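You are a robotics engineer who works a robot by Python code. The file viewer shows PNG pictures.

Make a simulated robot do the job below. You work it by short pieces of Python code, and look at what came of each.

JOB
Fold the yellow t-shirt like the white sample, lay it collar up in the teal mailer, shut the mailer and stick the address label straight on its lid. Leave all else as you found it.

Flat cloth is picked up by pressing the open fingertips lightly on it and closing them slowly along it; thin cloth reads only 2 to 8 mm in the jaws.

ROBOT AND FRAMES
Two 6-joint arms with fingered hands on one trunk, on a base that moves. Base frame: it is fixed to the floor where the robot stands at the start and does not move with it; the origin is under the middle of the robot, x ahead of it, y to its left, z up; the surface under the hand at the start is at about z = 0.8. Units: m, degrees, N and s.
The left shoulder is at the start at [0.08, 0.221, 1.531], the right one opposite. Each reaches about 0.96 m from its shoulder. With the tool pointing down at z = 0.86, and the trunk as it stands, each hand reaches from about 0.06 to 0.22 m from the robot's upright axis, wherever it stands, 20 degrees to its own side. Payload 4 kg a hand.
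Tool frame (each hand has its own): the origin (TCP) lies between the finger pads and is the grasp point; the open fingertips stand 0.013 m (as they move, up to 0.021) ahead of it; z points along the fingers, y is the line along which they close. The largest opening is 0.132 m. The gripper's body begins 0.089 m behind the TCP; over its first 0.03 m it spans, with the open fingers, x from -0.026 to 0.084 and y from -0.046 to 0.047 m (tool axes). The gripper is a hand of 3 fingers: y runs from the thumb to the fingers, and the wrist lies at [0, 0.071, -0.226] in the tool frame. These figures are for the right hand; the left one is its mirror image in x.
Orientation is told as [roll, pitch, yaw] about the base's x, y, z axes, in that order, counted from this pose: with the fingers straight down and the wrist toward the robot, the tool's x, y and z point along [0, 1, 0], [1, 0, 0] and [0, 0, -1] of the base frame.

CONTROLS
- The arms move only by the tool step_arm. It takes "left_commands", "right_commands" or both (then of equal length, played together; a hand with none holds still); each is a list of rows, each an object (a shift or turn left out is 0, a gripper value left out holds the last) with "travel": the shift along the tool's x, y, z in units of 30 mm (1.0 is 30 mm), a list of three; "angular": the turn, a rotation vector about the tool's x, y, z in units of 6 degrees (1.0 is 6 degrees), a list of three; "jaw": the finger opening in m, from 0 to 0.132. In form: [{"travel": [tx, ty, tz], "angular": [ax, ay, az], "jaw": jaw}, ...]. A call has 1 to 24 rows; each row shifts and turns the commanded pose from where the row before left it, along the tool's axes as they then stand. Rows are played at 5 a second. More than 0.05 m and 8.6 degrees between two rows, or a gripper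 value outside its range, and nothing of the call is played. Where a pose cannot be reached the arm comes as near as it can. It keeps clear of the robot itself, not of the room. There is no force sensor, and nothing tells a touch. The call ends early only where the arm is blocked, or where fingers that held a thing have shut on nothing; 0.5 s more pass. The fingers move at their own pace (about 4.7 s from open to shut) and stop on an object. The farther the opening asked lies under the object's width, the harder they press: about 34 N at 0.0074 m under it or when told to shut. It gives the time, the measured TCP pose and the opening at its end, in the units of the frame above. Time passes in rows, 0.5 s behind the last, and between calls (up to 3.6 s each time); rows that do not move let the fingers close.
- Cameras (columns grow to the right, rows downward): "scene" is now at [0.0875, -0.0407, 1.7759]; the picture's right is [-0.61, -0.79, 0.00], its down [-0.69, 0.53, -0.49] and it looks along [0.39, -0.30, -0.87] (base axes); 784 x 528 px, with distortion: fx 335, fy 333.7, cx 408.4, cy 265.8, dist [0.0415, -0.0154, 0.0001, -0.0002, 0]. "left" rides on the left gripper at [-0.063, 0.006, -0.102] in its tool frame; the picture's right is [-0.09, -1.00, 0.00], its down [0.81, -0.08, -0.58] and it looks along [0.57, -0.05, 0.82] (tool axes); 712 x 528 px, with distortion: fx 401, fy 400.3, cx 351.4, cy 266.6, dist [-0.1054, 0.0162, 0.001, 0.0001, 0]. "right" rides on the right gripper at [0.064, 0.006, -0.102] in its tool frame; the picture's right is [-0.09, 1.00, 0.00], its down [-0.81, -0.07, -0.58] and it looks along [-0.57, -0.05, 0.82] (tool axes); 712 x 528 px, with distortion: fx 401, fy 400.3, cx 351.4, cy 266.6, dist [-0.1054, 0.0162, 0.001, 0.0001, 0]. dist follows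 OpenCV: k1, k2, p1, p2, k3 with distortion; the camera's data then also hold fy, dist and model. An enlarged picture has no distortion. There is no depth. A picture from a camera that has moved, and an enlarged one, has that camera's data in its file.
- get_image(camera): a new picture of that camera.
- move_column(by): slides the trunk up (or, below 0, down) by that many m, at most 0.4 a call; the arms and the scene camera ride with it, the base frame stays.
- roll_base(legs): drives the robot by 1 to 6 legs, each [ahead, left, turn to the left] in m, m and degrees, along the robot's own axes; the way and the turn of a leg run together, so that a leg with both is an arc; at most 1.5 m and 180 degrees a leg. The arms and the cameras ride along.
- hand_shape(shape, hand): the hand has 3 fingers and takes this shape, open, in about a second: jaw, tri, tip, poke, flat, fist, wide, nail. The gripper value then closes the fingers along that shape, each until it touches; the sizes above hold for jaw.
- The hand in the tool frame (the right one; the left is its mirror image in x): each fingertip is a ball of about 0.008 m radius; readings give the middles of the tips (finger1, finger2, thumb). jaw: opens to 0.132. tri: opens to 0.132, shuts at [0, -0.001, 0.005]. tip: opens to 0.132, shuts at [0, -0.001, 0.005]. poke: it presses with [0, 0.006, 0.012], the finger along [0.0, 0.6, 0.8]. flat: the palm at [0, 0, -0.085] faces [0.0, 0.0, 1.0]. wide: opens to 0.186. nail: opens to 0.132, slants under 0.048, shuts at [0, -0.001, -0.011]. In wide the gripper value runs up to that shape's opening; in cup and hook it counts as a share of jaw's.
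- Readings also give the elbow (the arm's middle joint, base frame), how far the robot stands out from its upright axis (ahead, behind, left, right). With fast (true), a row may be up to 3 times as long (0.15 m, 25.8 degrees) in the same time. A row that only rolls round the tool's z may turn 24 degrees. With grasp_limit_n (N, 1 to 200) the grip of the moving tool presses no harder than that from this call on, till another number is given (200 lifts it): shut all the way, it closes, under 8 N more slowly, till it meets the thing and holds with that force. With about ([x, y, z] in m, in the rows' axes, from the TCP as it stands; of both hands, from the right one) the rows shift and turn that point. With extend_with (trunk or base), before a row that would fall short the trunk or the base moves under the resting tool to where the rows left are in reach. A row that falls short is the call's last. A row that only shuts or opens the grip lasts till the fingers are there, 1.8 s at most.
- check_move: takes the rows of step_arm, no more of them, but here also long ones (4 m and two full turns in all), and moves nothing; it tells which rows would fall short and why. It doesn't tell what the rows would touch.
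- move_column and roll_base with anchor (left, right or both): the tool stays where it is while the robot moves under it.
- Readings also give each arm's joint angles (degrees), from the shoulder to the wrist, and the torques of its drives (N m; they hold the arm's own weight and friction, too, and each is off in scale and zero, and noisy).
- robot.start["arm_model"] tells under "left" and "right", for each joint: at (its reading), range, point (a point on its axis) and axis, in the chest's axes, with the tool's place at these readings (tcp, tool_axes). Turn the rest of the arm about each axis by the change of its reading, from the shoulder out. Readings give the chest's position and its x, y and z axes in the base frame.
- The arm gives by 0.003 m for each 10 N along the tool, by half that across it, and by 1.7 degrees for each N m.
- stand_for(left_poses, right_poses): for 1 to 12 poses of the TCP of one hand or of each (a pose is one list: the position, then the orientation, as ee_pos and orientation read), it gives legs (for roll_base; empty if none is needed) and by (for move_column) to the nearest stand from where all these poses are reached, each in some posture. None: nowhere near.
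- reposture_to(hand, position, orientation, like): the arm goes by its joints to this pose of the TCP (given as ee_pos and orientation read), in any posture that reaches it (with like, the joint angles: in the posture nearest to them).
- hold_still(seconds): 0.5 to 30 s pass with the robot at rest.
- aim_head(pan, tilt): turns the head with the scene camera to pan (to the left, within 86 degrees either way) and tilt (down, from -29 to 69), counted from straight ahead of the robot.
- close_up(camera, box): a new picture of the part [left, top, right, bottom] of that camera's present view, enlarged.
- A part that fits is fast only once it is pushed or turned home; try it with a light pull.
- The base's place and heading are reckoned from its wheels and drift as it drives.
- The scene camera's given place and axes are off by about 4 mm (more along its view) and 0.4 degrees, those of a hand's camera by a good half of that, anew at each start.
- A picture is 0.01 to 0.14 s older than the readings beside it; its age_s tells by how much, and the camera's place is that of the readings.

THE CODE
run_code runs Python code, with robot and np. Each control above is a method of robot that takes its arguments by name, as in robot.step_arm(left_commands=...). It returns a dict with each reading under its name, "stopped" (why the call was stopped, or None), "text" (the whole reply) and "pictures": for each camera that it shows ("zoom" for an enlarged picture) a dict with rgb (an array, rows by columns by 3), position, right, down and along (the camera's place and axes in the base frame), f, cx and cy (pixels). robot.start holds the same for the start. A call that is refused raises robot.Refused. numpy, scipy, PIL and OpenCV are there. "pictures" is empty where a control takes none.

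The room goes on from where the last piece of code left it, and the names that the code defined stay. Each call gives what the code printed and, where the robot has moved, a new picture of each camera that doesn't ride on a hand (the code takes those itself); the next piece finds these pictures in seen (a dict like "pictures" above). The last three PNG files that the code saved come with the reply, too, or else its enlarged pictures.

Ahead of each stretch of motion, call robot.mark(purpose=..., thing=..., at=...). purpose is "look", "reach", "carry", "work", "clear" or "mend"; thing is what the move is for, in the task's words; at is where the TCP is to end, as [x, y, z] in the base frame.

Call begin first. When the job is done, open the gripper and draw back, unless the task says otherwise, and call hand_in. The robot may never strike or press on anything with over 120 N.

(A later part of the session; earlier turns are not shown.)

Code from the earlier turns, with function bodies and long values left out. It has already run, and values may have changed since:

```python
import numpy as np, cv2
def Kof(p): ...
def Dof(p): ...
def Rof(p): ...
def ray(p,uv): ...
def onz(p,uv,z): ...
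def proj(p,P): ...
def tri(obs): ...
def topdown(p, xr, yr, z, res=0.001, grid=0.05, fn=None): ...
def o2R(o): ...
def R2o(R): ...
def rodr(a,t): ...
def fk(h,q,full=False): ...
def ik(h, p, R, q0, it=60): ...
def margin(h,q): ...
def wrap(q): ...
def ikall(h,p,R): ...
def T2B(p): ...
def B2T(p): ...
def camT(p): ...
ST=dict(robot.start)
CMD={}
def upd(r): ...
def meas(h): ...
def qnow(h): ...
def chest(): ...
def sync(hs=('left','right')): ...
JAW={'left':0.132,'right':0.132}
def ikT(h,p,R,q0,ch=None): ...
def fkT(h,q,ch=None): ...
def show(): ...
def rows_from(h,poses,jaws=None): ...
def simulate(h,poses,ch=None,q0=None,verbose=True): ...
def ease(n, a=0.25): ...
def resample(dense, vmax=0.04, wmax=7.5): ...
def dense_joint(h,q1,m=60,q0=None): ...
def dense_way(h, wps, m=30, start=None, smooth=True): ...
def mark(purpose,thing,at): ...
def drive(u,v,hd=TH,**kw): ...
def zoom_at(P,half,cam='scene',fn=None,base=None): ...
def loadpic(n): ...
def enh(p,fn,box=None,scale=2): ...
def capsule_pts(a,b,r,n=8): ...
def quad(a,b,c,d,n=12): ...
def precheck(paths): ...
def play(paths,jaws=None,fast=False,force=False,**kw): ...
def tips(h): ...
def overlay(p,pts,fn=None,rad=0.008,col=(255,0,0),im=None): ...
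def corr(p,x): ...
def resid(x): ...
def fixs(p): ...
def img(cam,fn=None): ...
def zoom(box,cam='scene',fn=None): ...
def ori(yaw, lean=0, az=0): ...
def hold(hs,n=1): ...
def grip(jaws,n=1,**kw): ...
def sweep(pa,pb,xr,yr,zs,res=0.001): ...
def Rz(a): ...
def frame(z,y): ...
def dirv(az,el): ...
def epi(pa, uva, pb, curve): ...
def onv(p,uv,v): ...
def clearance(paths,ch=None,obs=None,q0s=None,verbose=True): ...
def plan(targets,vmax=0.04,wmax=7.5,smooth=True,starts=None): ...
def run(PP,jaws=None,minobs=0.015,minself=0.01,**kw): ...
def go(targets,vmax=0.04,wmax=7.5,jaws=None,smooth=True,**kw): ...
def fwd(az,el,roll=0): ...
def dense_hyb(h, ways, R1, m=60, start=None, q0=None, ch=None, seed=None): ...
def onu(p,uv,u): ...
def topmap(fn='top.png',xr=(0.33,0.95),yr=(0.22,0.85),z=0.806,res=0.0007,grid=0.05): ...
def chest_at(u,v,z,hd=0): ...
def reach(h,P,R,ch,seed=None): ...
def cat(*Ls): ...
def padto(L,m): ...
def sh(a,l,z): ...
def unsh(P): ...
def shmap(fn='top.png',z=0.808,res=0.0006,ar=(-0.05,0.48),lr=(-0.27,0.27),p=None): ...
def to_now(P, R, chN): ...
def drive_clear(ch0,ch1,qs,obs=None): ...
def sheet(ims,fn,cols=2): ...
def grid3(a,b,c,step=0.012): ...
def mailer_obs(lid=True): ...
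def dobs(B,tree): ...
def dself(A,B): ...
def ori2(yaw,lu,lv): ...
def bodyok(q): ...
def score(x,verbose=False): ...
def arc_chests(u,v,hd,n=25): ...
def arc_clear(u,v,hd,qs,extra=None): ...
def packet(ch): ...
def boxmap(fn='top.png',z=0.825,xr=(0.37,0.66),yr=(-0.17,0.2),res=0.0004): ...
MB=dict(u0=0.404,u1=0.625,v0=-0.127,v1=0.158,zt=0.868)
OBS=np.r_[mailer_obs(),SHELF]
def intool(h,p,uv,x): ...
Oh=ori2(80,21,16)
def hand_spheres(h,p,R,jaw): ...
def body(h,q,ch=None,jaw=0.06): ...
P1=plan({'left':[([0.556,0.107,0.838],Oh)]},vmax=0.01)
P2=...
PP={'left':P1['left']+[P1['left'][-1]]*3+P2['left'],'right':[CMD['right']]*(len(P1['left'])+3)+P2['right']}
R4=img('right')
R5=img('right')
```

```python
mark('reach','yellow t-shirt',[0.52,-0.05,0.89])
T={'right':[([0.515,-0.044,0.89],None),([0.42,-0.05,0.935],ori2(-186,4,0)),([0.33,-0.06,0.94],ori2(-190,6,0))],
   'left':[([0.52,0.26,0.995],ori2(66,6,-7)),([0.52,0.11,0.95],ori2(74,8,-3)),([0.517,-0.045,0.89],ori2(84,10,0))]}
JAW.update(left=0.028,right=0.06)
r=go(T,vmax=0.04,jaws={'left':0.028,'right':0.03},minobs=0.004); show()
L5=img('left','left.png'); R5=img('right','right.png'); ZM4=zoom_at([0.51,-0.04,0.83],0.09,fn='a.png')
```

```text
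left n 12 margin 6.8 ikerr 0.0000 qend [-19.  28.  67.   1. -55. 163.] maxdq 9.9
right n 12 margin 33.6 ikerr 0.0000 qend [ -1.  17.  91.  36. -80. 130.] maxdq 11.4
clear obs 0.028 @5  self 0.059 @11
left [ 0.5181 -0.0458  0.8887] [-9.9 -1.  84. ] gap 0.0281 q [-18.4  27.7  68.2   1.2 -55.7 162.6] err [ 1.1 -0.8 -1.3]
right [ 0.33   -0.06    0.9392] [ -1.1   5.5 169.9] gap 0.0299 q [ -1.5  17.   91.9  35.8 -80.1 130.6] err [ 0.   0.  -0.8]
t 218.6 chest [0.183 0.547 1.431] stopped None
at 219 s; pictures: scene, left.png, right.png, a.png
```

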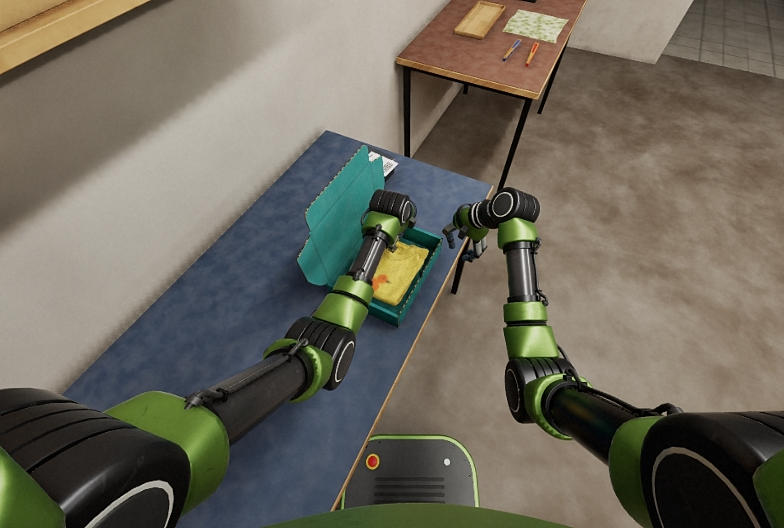

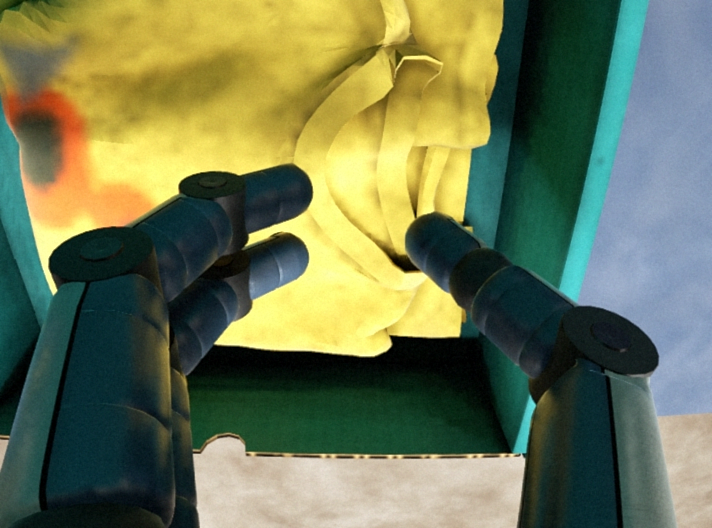

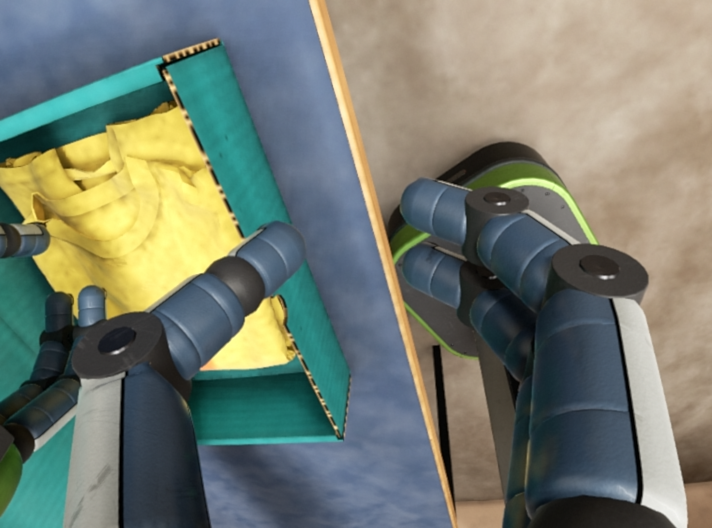

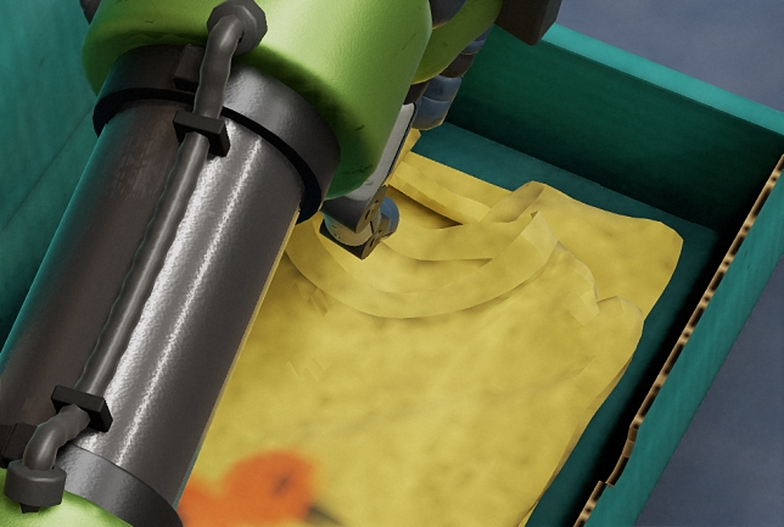

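```python
show()
import inspect
L5=img('left','L5.png'); R5=img('right','R5.png'); ZM4=zoom_at(np.array([0.52,0.0,0.83]),0.2,'scene','ZM4.png')
```

```text
left [ 0.5181 -0.0458  0.8887] [-9.9 -1.  84. ] gap 0.0281 q [-18.4  27.7  68.2   1.2 -55.7 162.6] err [ 1.1 -0.8 -1.3]
right [ 0.33   -0.06    0.9392] [ -1.1   5.5 169.9] gap 0.0299 q [ -1.5  17.   91.9  35.8 -80.1 130.6] err [ 0.   0.  -0.8]
t 218.6 chest [0.183 0.547 1.431] stopped None
at 219 s; pictures: L5.png, R5.png, ZM4.png
```

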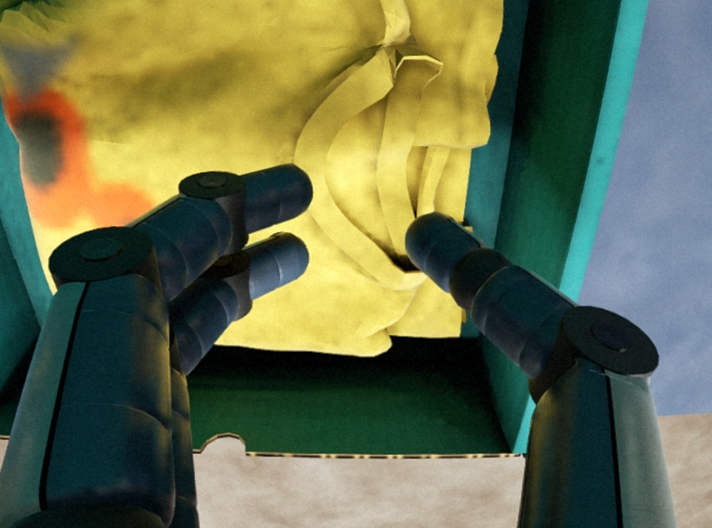

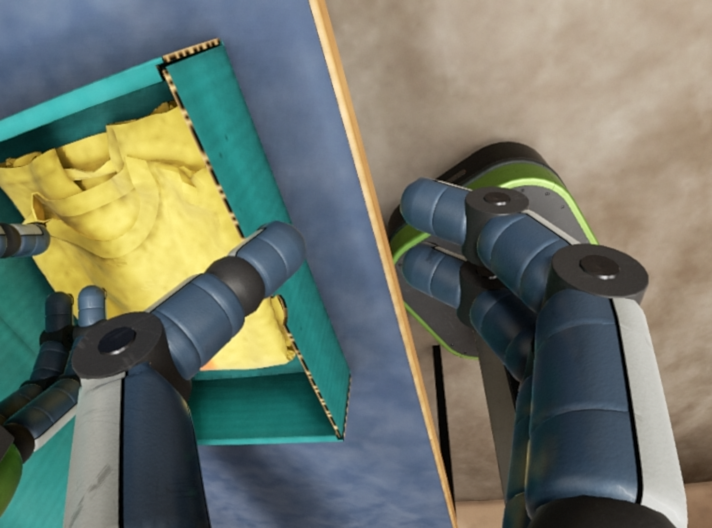

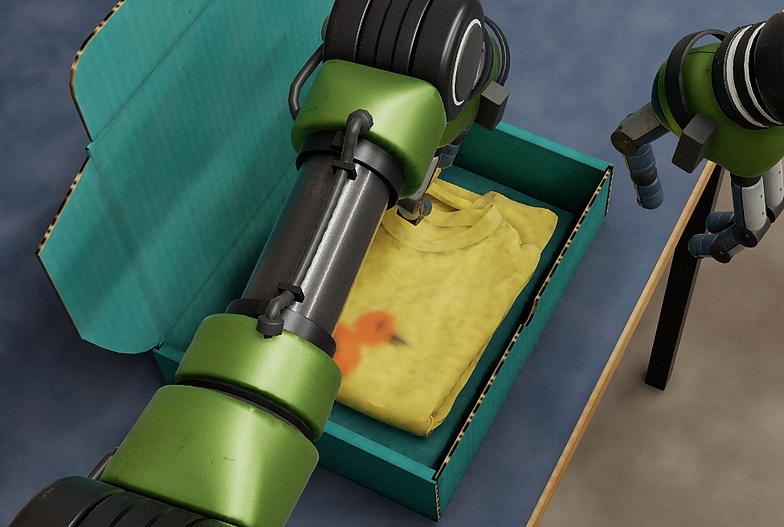

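```python
ZL=zoom([280,20,520,350],'left','ZL.png'); ZR=zoom([0,80,240,260],'right','ZR.png')
print(ZL['rgb'].shape, ZR['rgb'].shape)
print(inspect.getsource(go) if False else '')
```

```text
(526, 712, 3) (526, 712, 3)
at 219 s; pictures: ZL.png, ZR.png
```

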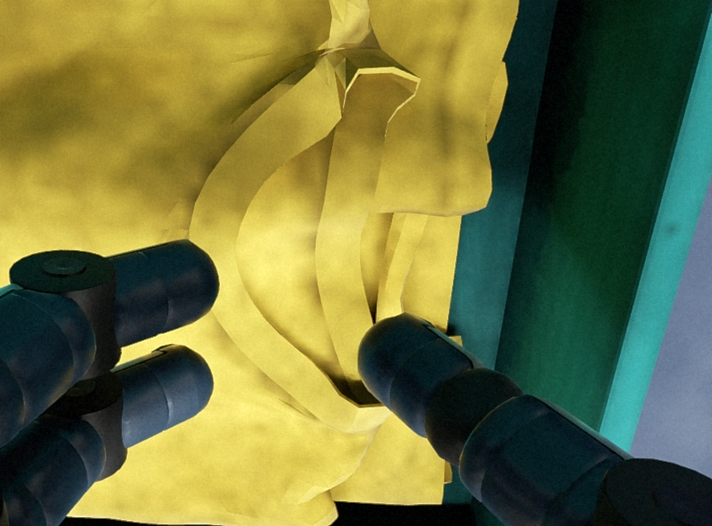

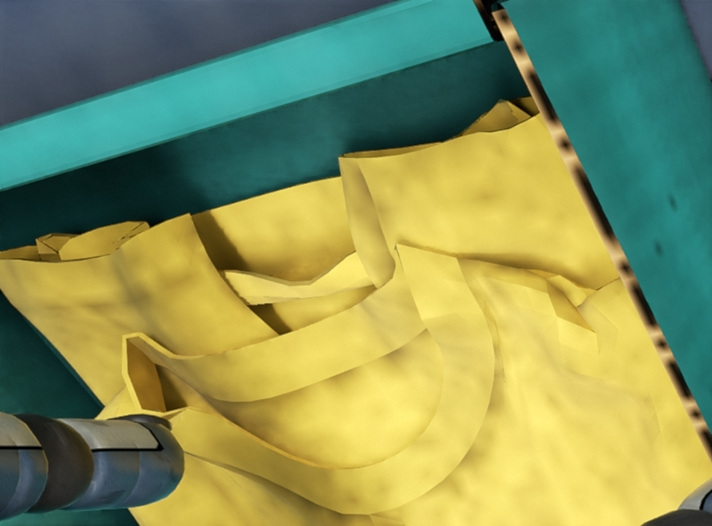

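```python
for nm,a,b in [('tipHi',(420,80),(136,334)),('tipHi2',(352,68),(124,338)),('hemflap corner',(487,209),(190,214)),('flap under band',(372,212),(275,335)),('tipLo',(388,407),(398,244)),('front band inner mid',(236,245),(345,468)),('front band outer mid',(190,235),(372,513)),('back band seam mid',(316,260),(305,385))]:
    print(nm, tri([(ZL,a),(ZR,b)]))
```

```text
tipHi (array([ 0.56873981, -0.07977821,  0.82134972]), [array([-14.8,   5.9]), array([-16.8, -10.3])])
tipHi2 (array([ 0.57461014, -0.07074532,  0.8165604 ]), [array([17.5, -5.7]), array([18. , 13.5])])
hemflap corner (array([ 0.53523374, -0.1023976 ,  0.81722097]), [array([-15.9,   5. ]), array([-20.7, -13.5])])
flap under band (array([ 0.53506373, -0.0698899 ,  0.81717403]), [array([-12.2,   4.1]), array([-13.5, -10.7])])
tipLo (array([ 0.47757082, -0.0809364 ,  0.82691865]), [array([ 2.1, -0.5]), array([2.5, 2.5])])
front band inner mid (array([ 0.52916833, -0.03307791,  0.82898879]), [array([-3.5,  1.1]), array([-2.9, -3.2])])
front band outer mid (array([ 0.53169425, -0.01939317,  0.82847634]), [array([-6.8,  2.3]), array([-5., -6.])])
back band seam mid (array([ 0.52455231, -0.05606259,  0.82771316]), [array([-1.8,  0.6]), array([-1.8, -1.7])])
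at 219 s; pictures: none, as the robot has not moved
```

```python
for nm,pts in [('back edge',[(385,130),(377,190),(362,240),(360,290),(372,330)]),('back seam',[(338,125),(325,200),(316,260),(322,310),(340,370)]),('front inner',[(320,140),(270,180),(240,225),(238,265),(262,320),(300,360),(340,392)]),('hem',[(487,209),(490,150),(505,65),(460,216),(450,330),(440,500)])]:
    print(nm,[np.round(onz(ZL,p,0.826 if nm!='hem' else 0.815)[:2],4).tolist() for p in pts])
for nm,pts in [('back edge',[(180,355),(240,350),(300,330),(350,305),(390,280)]),('back seam',[(215,398),(260,400),(305,385),(370,358),(425,328)]),('front inner',[(230,420),(280,455),(345,468),(400,445),(440,385)]),('hem',[(190,214),(120,250),(0,260),(260,195),(340,178),(342,156),(440,143),(535,115)])]:
    print('R',nm,[np.round(onz(ZR,p,0.826 if nm!='hem' else 0.815)[:2],4).tolist() for p in pts])
print(tips('left'))
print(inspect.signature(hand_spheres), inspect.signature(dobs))
print(MB)
```

```text
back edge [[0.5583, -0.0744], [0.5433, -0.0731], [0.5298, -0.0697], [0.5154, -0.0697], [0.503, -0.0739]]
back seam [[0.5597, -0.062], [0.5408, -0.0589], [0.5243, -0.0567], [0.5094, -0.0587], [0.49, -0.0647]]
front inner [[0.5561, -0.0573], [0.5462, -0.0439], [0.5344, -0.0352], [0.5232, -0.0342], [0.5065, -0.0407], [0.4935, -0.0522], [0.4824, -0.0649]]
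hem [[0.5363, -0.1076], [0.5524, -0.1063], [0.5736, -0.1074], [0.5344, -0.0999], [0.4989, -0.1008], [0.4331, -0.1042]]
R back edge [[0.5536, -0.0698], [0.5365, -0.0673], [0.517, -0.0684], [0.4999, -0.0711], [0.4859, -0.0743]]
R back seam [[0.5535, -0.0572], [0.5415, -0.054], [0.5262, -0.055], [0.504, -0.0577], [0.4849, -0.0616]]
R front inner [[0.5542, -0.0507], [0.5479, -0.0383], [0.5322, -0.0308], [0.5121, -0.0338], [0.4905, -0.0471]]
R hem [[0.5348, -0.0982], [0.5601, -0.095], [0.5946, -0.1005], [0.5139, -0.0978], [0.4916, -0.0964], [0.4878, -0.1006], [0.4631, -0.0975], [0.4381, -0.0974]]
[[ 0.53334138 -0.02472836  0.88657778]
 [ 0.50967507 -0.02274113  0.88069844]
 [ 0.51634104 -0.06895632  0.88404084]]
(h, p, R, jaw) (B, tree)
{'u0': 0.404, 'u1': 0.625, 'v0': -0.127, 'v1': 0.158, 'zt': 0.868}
at 219 s; pictures: none, as the robot has not moved
```

```python
Rc=ori2(88,6,0)
Pc=np.array([0.513,-0.066,0.830])
PP=plan({'left':[(np.array([0.514,-0.064,0.862]),Rc),(Pc,Rc)]},vmax=0.018)
print(len(PP['left']))
print(clearance(PP))
S=hand_spheres('left',Pc,Rc,0.018)
print(type(S), np.array(S).shape if not isinstance(S,dict) else S.keys())
print(S)
```

```text
5
left n 5 margin 5.0 ikerr 0.0000 qend [-18.  34.  47.   3. -41. 167.] maxdq 5.4
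clear obs -0.002 @4  self 0.059 @1
{'obs': np.float64(-0.0020582944793484034), 'self': np.float64(0.059001547562286205), 'q': {'left': array([-18.03333458,  34.32685574,  47.19672928,   2.51035155,
       -41.38866398, 166.82857231]), 'right': array([ -1.5,  17. ,  91.9,  35.8, -80.1, 130.6])}}
Traceback (most recent call last):
  File "code123", line 7, in <module>
    print(type(S), np.array(S).shape if not isinstance(S,dict) else S.keys())
                   ~~~~~~~~^^^
ValueError: setting an array element with a sequence. The requested array has an inhomogeneous shape after 2 dimensions. The detected shape was (38, 2) + inhomogeneous part.
at 219 s; pictures: none, as the robot has not moved
```

```python
def near(h,P,R,jaw,obs=None,k=5):
    obs=OBS if obs is None else obs
    S=hand_spheres(h,P,R,jaw)
    out=[]
    for c,r in S:
        c=np.array(c)
        if hasattr(obs,'query'):
            d,i=obs.query(c); q=obs.data[i]
        else:
            dd=np.linalg.norm(obs-c,axis=1); i=dd.argmin(); d=dd[i]; q=obs[i]
        out.append((round(d-r,4),np.round(R.T@(c-P),3).tolist(),r,np.round(q,3).tolist()))
    out.sort(key=lambda x:x[0])
    for o in out[:k]: print(o)
print(type(OBS))
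near('left',Pc,Rc,0.018)
print(ST.keys() if hasattr(ST,'keys') else ST)
```

```text
<class 'numpy.ndarray'>
(np.float64(-0.001), [-0.0, -0.049, -0.047], 0.012, [0.502, -0.121, 0.868])
(np.float64(0.0024), [0.0, -0.045, -0.04], 0.009, [0.502, -0.121, 0.868])
(np.float64(0.008), [-0.0, -0.04, -0.032], 0.009, [0.502, -0.121, 0.868])
(np.float64(0.0112), [0.0, -0.036, -0.025], 0.009, [0.514, -0.121, 0.855])
(np.float64(0.0142), [0.0, -0.041, -0.061], 0.012, [0.502, -0.121, 0.868])
dict_keys(['stopped', 'text', 't', 'left_ee_pos', 'left_orientation', 'left_finger_gap', 'left_shape', 'left_fingertips', 'left_joint angles', 'left_joint torques', 'left_elbow', 'right_ee_pos', 'right_orientation', 'right_finger_gap', 'right_shape', 'right_fingertips', 'right_joint angles', 'right_joint torques', 'right_elbow', 'trunk travel left (down, up)', 'robot x, y, heading', 'stands out', 'chest position', 'chest axes', 'head pan, tilt', 'pictures', 'arm_model', "left joints allow a turn about the tool's z of", "right joints allow a turn about the tool's z of", 'right hand out of reach, approached as far as the arm can'])
at 219 s; pictures: none, as the robot has not moved
```

```python
Rc=ori2(88,5,-4)
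Pc=np.array([0.516,-0.060,0.830])
near('left',Pc,Rc,0.022,k=2)
mark('reach','collar of the yellow t-shirt',Pc)
PP=plan({'left':[(np.array([0.516,-0.057,0.862]),Rc),(Pc,Rc)]},vmax=0.018)
run(PP,jaws={'left':0.022},minobs=0.002)
show()
L6=img('left','L6.png'); ZR=zoom([0,80,240,260],'right','ZR.png')
```

```text
(np.float64(0.007), [-0.0, -0.05, -0.047], 0.012, [0.514, -0.121, 0.868])
(np.float64(0.0098), [0.0, -0.046, -0.04], 0.009, [0.514, -0.121, 0.868])
left n 5 margin 6.9 ikerr 0.0000 qend [-17.  30.  54.   6. -40. 164.] maxdq 4.4
clear obs 0.006 @4  self 0.064 @0
left [ 0.5167 -0.0609  0.8293] [-5.1  3.9 87.9] gap 0.0209 q [-17.   29.3  55.    5.7 -40.2 164.6] err [ 0.7 -0.9 -0.7]
right [ 0.33   -0.06    0.9392] [ -1.1   5.5 169.9] gap 0.0299 q [ -1.5  17.   92.   35.8 -80.1 130.6] err [ 0.   0.  -0.8]
t 220.2 chest [0.183 0.547 1.431] stopped None
at 220 s; pictures: scene, L6.png, ZR.png
```

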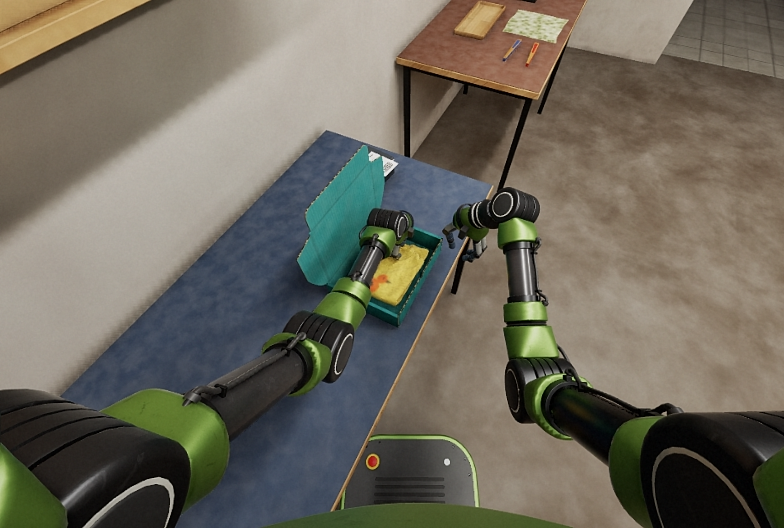

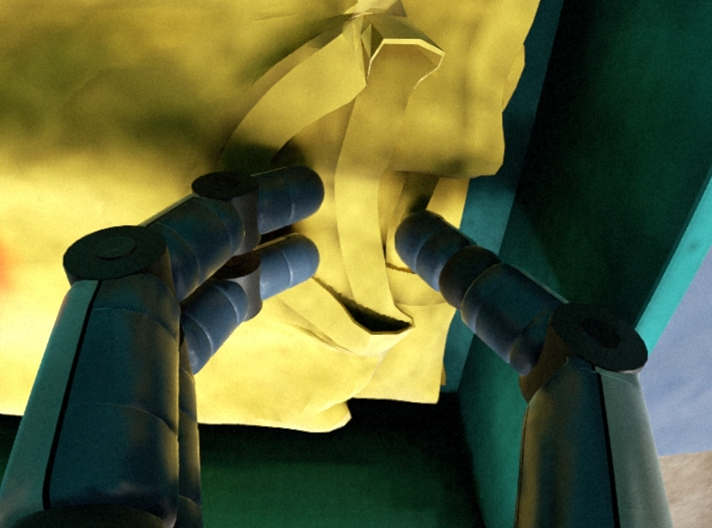

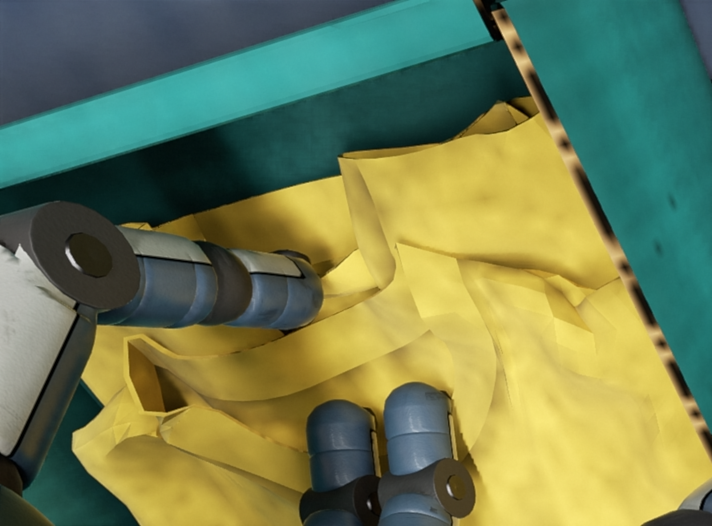

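```python
mark('work','collar of the yellow t-shirt',Pc)
grip({'left':0.0},n=2,grasp_limit_n=10)
show()
L6=img('left','L6.png'); ZR=zoom([0,80,240,260],'right','ZR.png')
```

```text
left [ 0.5163 -0.0608  0.8291] [-5.1  3.9 87.9] gap 0.0 q [-17.   29.2  55.    5.6 -40.2 164.6] err [ 0.3 -0.8 -0.9]
right [ 0.3301 -0.0601  0.9392] [ -1.1   5.5 169.9] gap 0.0299 q [ -1.5  17.   91.9  35.8 -80.1 130.6] err [ 0.1 -0.1 -0.8]
t 222.1 chest [0.183 0.547 1.431] stopped None
at 222 s; pictures: scene, L6.png, ZR.png
```

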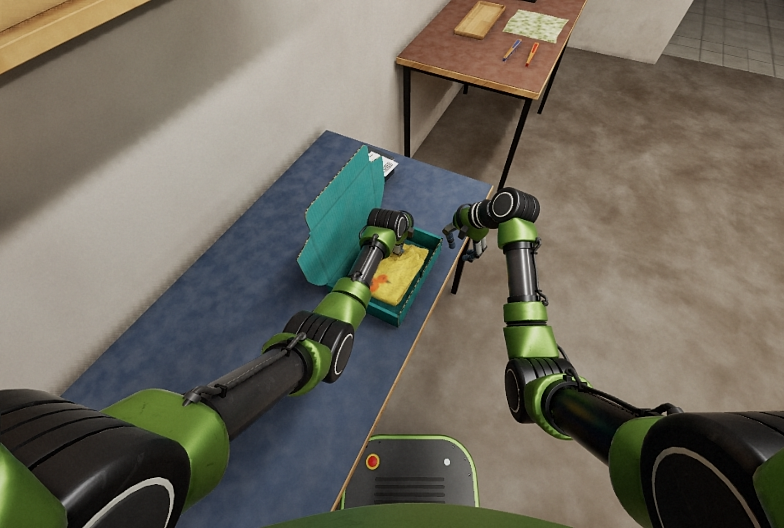

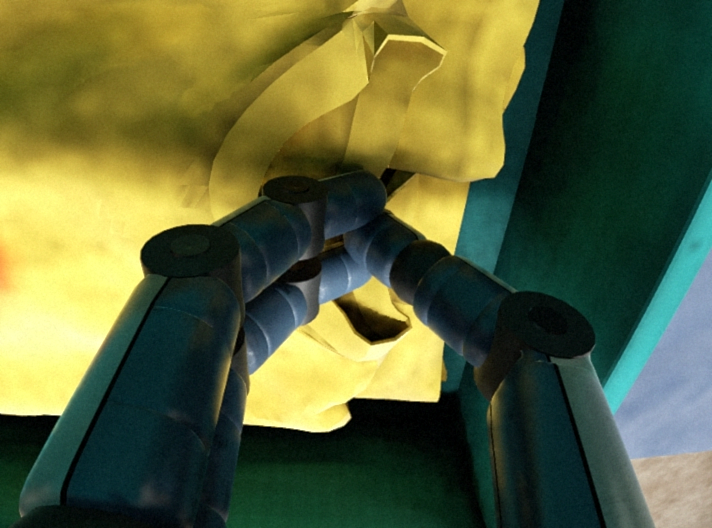

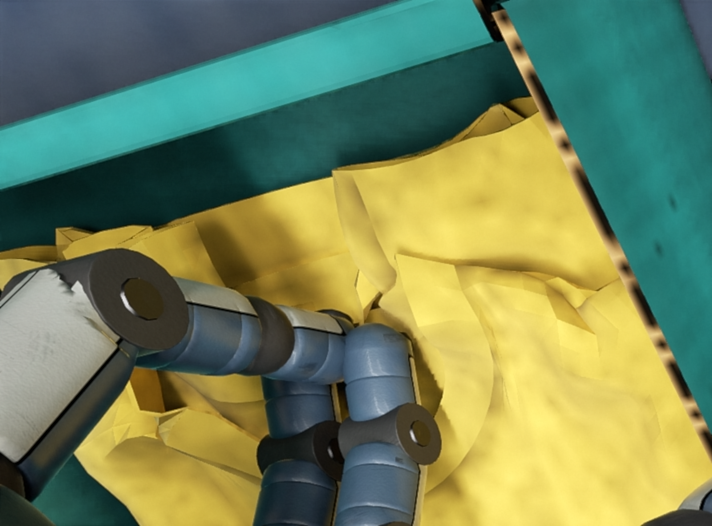

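```python
P2=np.array([0.516,-0.066,0.856]); R2=ori2(88,5,-10)
mark('work','collar of the yellow t-shirt',P2)
PP=plan({'left':[(P2,R2)]},vmax=0.01)
run(PP,minobs=0.002)
show()
L6=img('left','L6.png'); ZR=zoom([0,80,240,260],'right','ZR.png')
```

```text
left n 4 margin 7.7 ikerr 0.0000 qend [-17.  26.  63.   7. -39. 163.] maxdq 2.7
clear obs 0.015 @0  self 0.070 @2
left [ 0.517  -0.0671  0.855 ] [-5.1  9.8 87.6] gap 0.0 q [-16.6  25.6  63.6   7.7 -39.4 163.3] err [ 1.  -1.1 -1. ]
right [ 0.3301 -0.0602  0.9391] [ -1.2   5.5 169.9] gap 0.0299 q [ -1.5  17.   91.9  35.8 -80.1 130.6] err [ 0.1 -0.2 -0.9]
t 223.5 chest [0.183 0.547 1.431] stopped None
at 224 s; pictures: scene, L6.png, ZR.png
```

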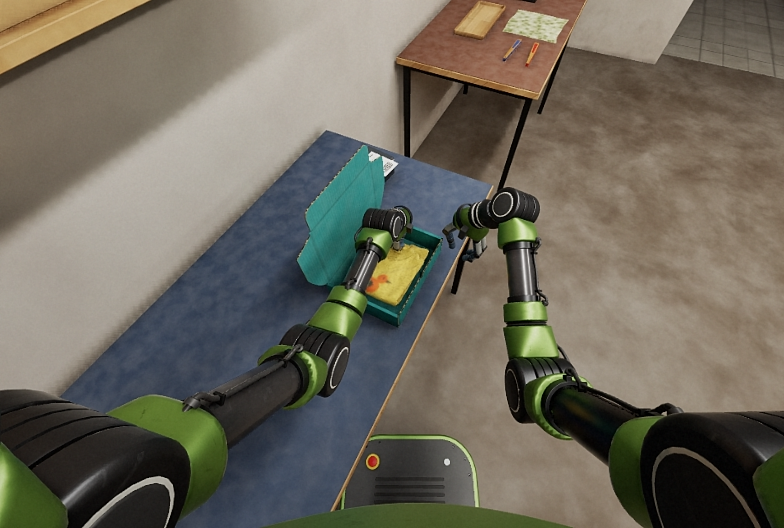

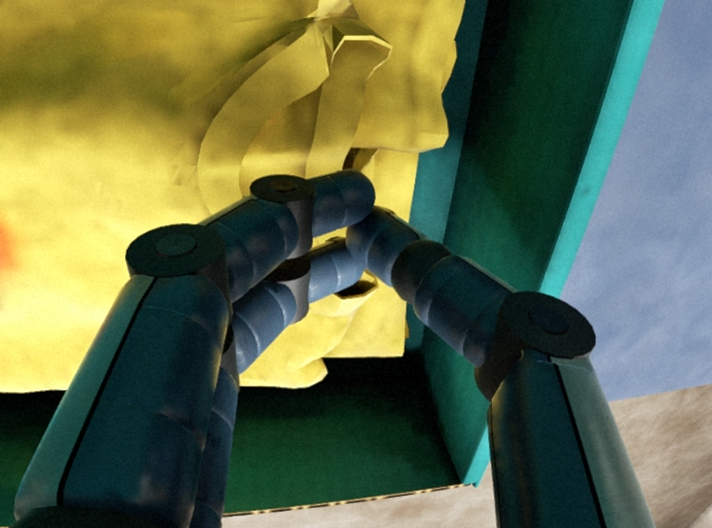

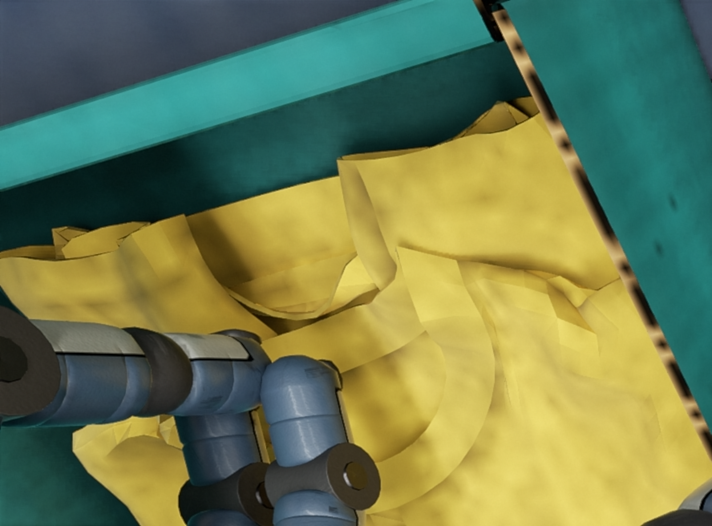

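```python
Rc=ori2(88,3,2)
Pc=np.array([0.515,-0.042,0.827])
near('left',Pc,Rc,0.03,k=2)
mark('mend','collar of the yellow t-shirt',Pc)
PP=plan({'left':[(np.array([0.515,-0.045,0.856]),Rc),(Pc,Rc)]},vmax=0.008,wmax=3)
run(PP,jaws={'left':0.03},minobs=0.002)
show(); print(tips('left'), ST['left_joint torques'])
L6=img('left','L6.png'); ZR=zoom([0,110,240,290],'right','ZR.png')
```

```text
(np.float64(0.0135), [0.0, -0.052, -0.047], 0.012, [0.514, -0.121, 0.868])
(np.float64(0.0207), [0.0, -0.048, -0.04], 0.009, [0.514, -0.121, 0.868])
left n 10 margin 6.5 ikerr 0.0000 qend [-16.  31.  53.   6. -46. 165.] maxdq 2.9
clear obs 0.021 @9  self 0.070 @0
left [ 0.516  -0.043   0.8267] [-2.9 -2.1 87.8] gap 0.0307 q [-16.4  30.5  53.8   6.6 -46.7 164.5] err [ 1.  -1.  -0.3]
right [ 0.33   -0.0599  0.9393] [ -1.1   5.5 169.9] gap 0.0299 q [ -1.5  17.   91.9  35.8 -80.1 130.6] err [-0.   0.1 -0.7]
t 226.6 chest [0.183 0.547 1.431] stopped None
[[ 0.52953381 -0.02014935  0.8226878 ]
 [ 0.504954   -0.01918142  0.82204288]
 [ 0.51554855 -0.06715501  0.82203214]] [0.49, 19.98, 0.15, 6.95, 0.13, 0.5, -0.15]
at 227 s; pictures: scene, L6.png, ZR.png
```

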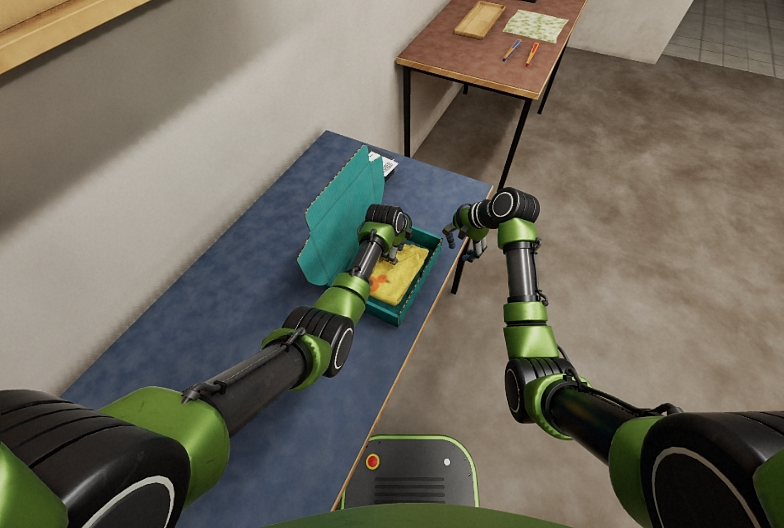

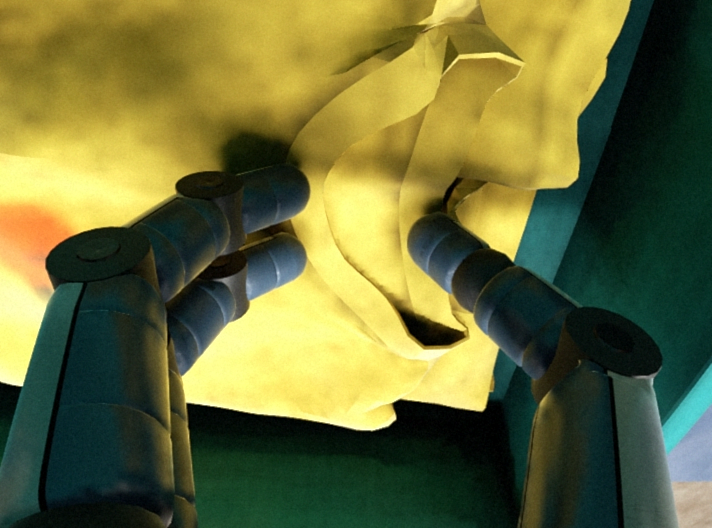

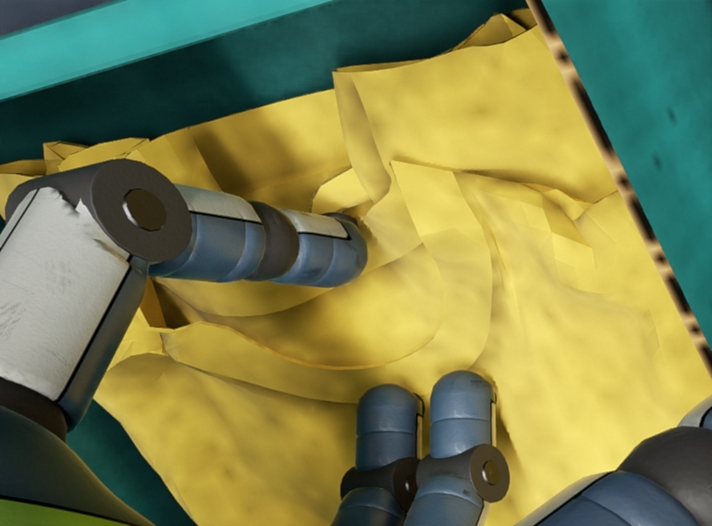

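```python
grip({'left':0.0},n=2,grasp_limit_n=7.5)
show(); print(tips('left'))
L6=img('left','L6.png'); ZR=zoom([0,110,240,290],'right','ZR.png')
```

```text
left [ 0.5158 -0.0431  0.826 ] [-2.9 -2.1 87.8] gap 0.0 q [-16.4  30.6  53.7   6.6 -46.6 164.4] err [ 0.8 -1.1 -1. ]
right [ 0.33   -0.06    0.9392] [ -1.1   5.5 169.9] gap 0.0299 q [ -1.5  17.   91.9  35.8 -80.1 130.6] err [ 0.   0.  -0.8]
t 228.7 chest [0.183 0.547 1.431] stopped None
[[ 0.52790741 -0.04073854  0.8202993 ]
 [ 0.50424849 -0.03881858  0.82003594]
 [ 0.51511204 -0.04570473  0.82166515]]
at 229 s; pictures: scene, L6.png, ZR.png
```

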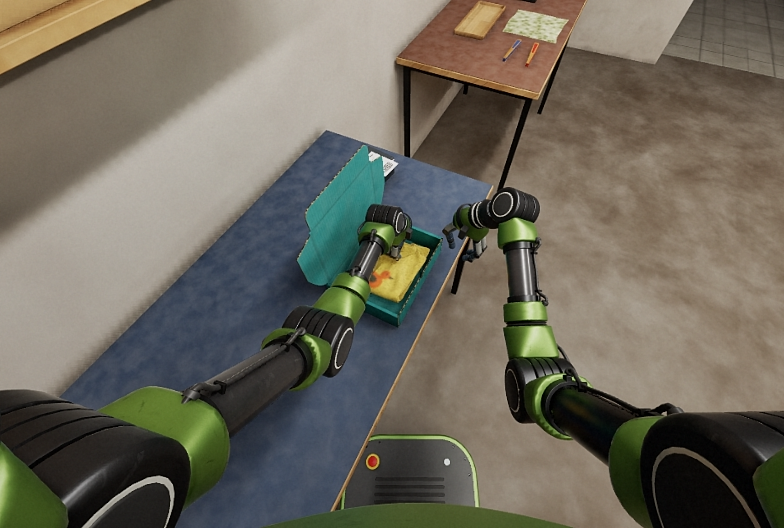

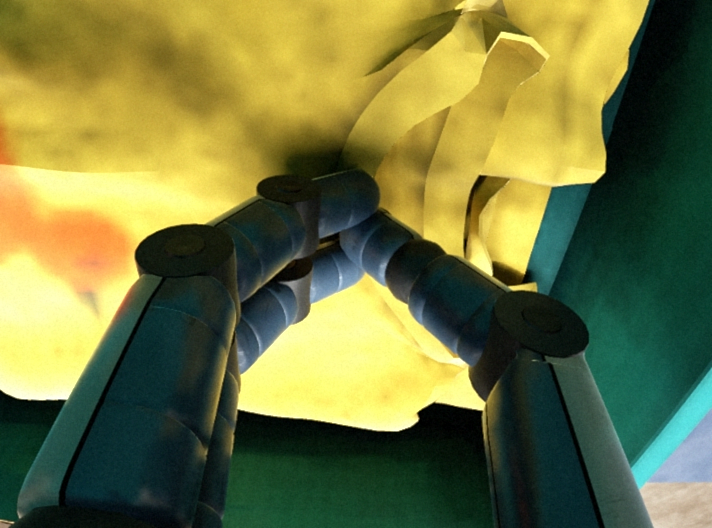

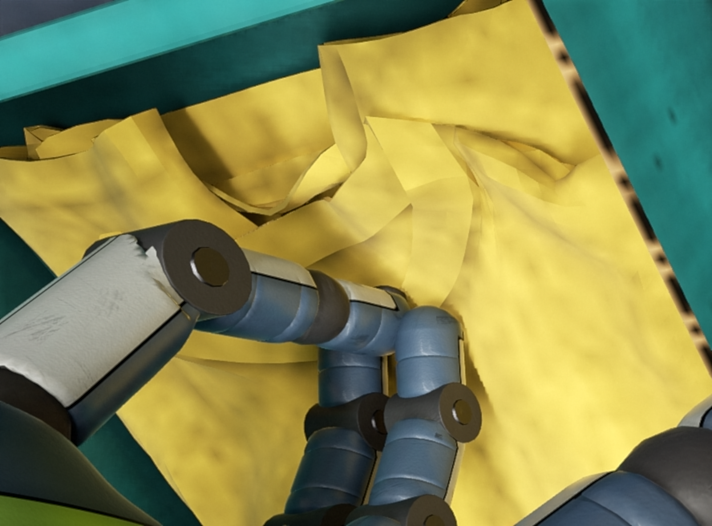

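```python
print('hem',[np.round(onz(ZR,p,0.815)[:2],4).tolist() for p in [(157,110),(90,143),(0,160),(240,90),(320,68),(318,46),(420,28),(520,0)]])
print('collar tip lo', onz(ZR,(366,118),0.827), 'back edge', onz(ZR,(290,210),0.822), 'shoulder', onz(ZR,(500,140),0.824), onz(ZR,(600,158),0.824))
print('L hem', [np.round(onz(L6,p,0.815)[:2],4).tolist() for p in [(603,180),(607,100),(648,0),(550,190),(528,280)]])
print('L tip', onz(L6,(548,55),0.822), 'shoulder', onz(L6,(505,10),0.822))
ZM4=zoom_at(np.array([0.52,0.0,0.83]),0.2,'scene','ZM4.png')
R5=img('right','R5.png')
```

```text
hem [[0.5384, -0.1035], [0.5619, -0.101], [0.5893, -0.1031], [0.5145, -0.1024], [0.4919, -0.102], [0.4891, -0.1062], [0.4633, -0.1037], [0.4379, -0.1032]]
collar tip lo [ 0.47854387 -0.09116085  0.827     ] back edge [ 0.51604473 -0.07567417  0.822     ] shoulder [ 0.45316052 -0.07892254  0.824     ] [ 0.43253344 -0.06977327  0.824     ]
L hem [[0.5378, -0.1188], [0.561, -0.1116], [0.5868, -0.1145], [0.533, -0.1029], [0.4996, -0.1053]]
L tip [ 0.57075827 -0.08857267  0.822     ] shoulder [ 0.57960864 -0.07560492  0.822     ]
at 234 s; pictures: ZM4.png, R5.png
```

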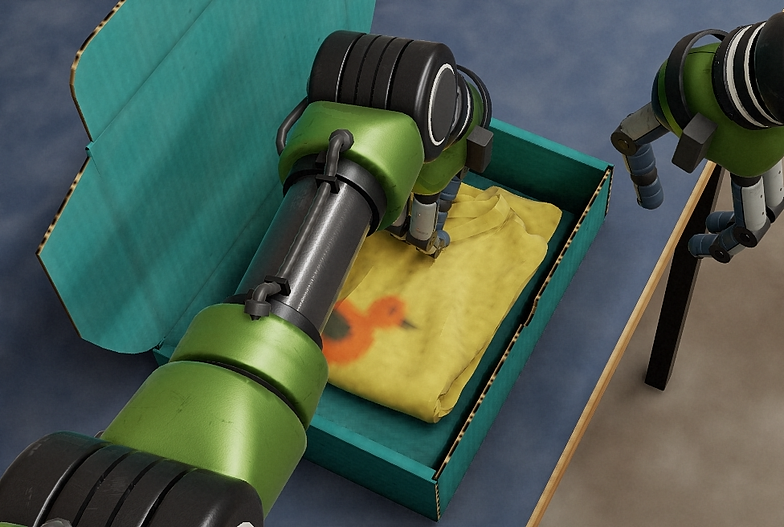

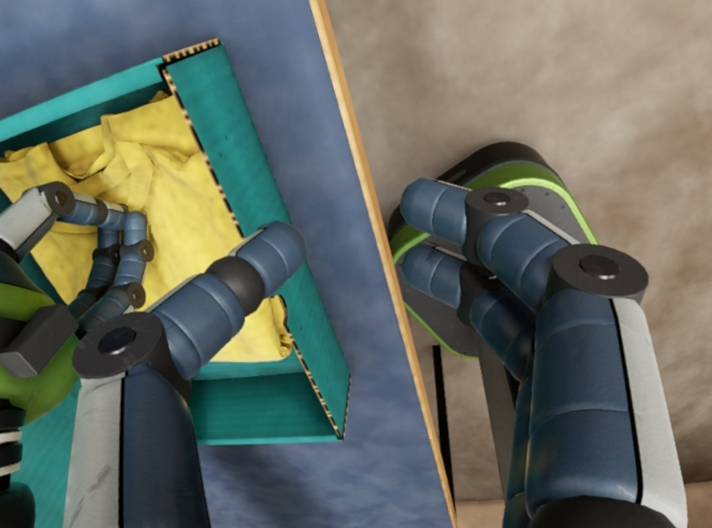

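```python
pz=ZM4
print('fold edge', [np.round(onz(pz,p,0.815),3).tolist() for p in [(330,386),(380,405),(437,421)]])
Rd=ori2(88,3,8)
Pd=np.array([0.518,0.070,0.8255])
mark('work','yellow t-shirt',Pd)
PP=plan({'left':[(np.array([0.516,-0.040,0.858]),ori2(88,3,3)),(np.array([0.518,0.066,0.862]),Rd),(Pd,Rd)]},vmax=0.025,wmax=4)
near('left',Pd+[0,0.018,0],Rd,0.0,k=2)
run(PP,jaws={'left':0.012},minobs=0.005)
show(); print(tips('left'))
L6=img('left','L6.png'); R5=img('right','R5.png')
```

```text
fold edge [[0.522, 0.109, 0.815], [0.482, 0.106, 0.815], [0.439, 0.1, 0.815]]
(np.float64(0.019), [-0.071, 0.007, -0.114], 0.02, [0.622, 0.078, 0.945])
(np.float64(0.0205), [0.012, 0.04, -0.046], 0.011, [0.502, 0.152, 0.868])
left n 9 margin 6.2 ikerr 0.0000 qend [-14.  15.  78.   6. -62. 164.] maxdq 5.8
clear obs 0.019 @8  self 0.072 @1
left [0.5188 0.0683 0.8276] [-3.  -7.8 88.2] gap 0.0119 q [-14.4  14.5  79.2   5.4 -61.6 164.5] err [ 0.8 -1.7  2.1]
right [ 0.3299 -0.0596  0.9396] [ -1.1   5.5 169.9] gap 0.0299 q [ -1.5  17.1  91.8  35.8 -80.  130.6] err [-0.1  0.4 -0.4]
t 236.0 chest [0.182 0.548 1.431] stopped None
[[0.53249256 0.08180198 0.82445314]
 [0.50720829 0.08259588 0.82372135]
 [0.51857818 0.05550886 0.82202173]]
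at 237 s; pictures: scene, L6.png, R5.png
```

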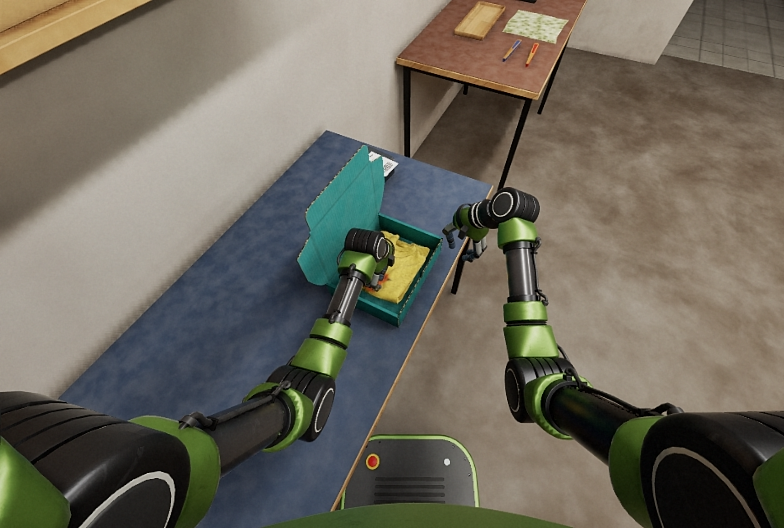

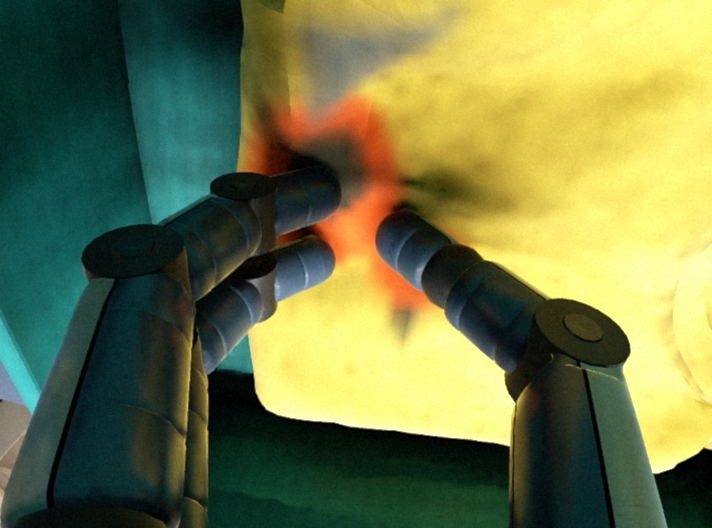

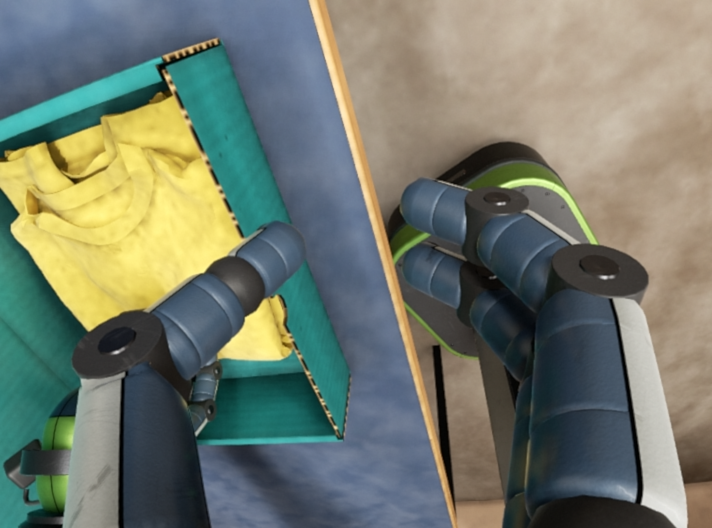

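```python
mark('work','yellow t-shirt',Pd+[0,0.018,0.002])
PP=plan({'left':[(Pd+[0,0.001,0.0018],Rd),(Pd+[0,0.019,0.0018],Rd)]},vmax=0.005,smooth=False)
run(PP,minobs=0.005)
show()
R6=img('right','R6.png'); ZR=zoom([0,110,240,290],'right','ZR.png'); ZM4=zoom_at(np.array([0.52,0.0,0.83]),0.2,'scene','ZM4.png')
```

```text
left n 5 margin 7.7 ikerr 0.0000 qend [-14.  12.  82.   6. -63. 164.] maxdq 1.0
clear obs 0.017 @4  self 0.138 @0
left [0.5188 0.0868 0.8275] [-2.7 -7.9 88.2] gap 0.0119 q [-13.9  11.5  83.2   5.8 -62.9 164. ] err [ 0.8 -2.2  0.2]
right [ 0.3301 -0.06    0.9393] [ -1.1   5.5 169.9] gap 0.0299 q [ -1.5  17.1  91.8  35.8 -80.1 130.6] err [ 0.1  0.  -0.7]
t 238.3 chest [0.182 0.548 1.431] stopped None
at 239 s; pictures: scene, R6.png, ZR.png, ZM4.png
```

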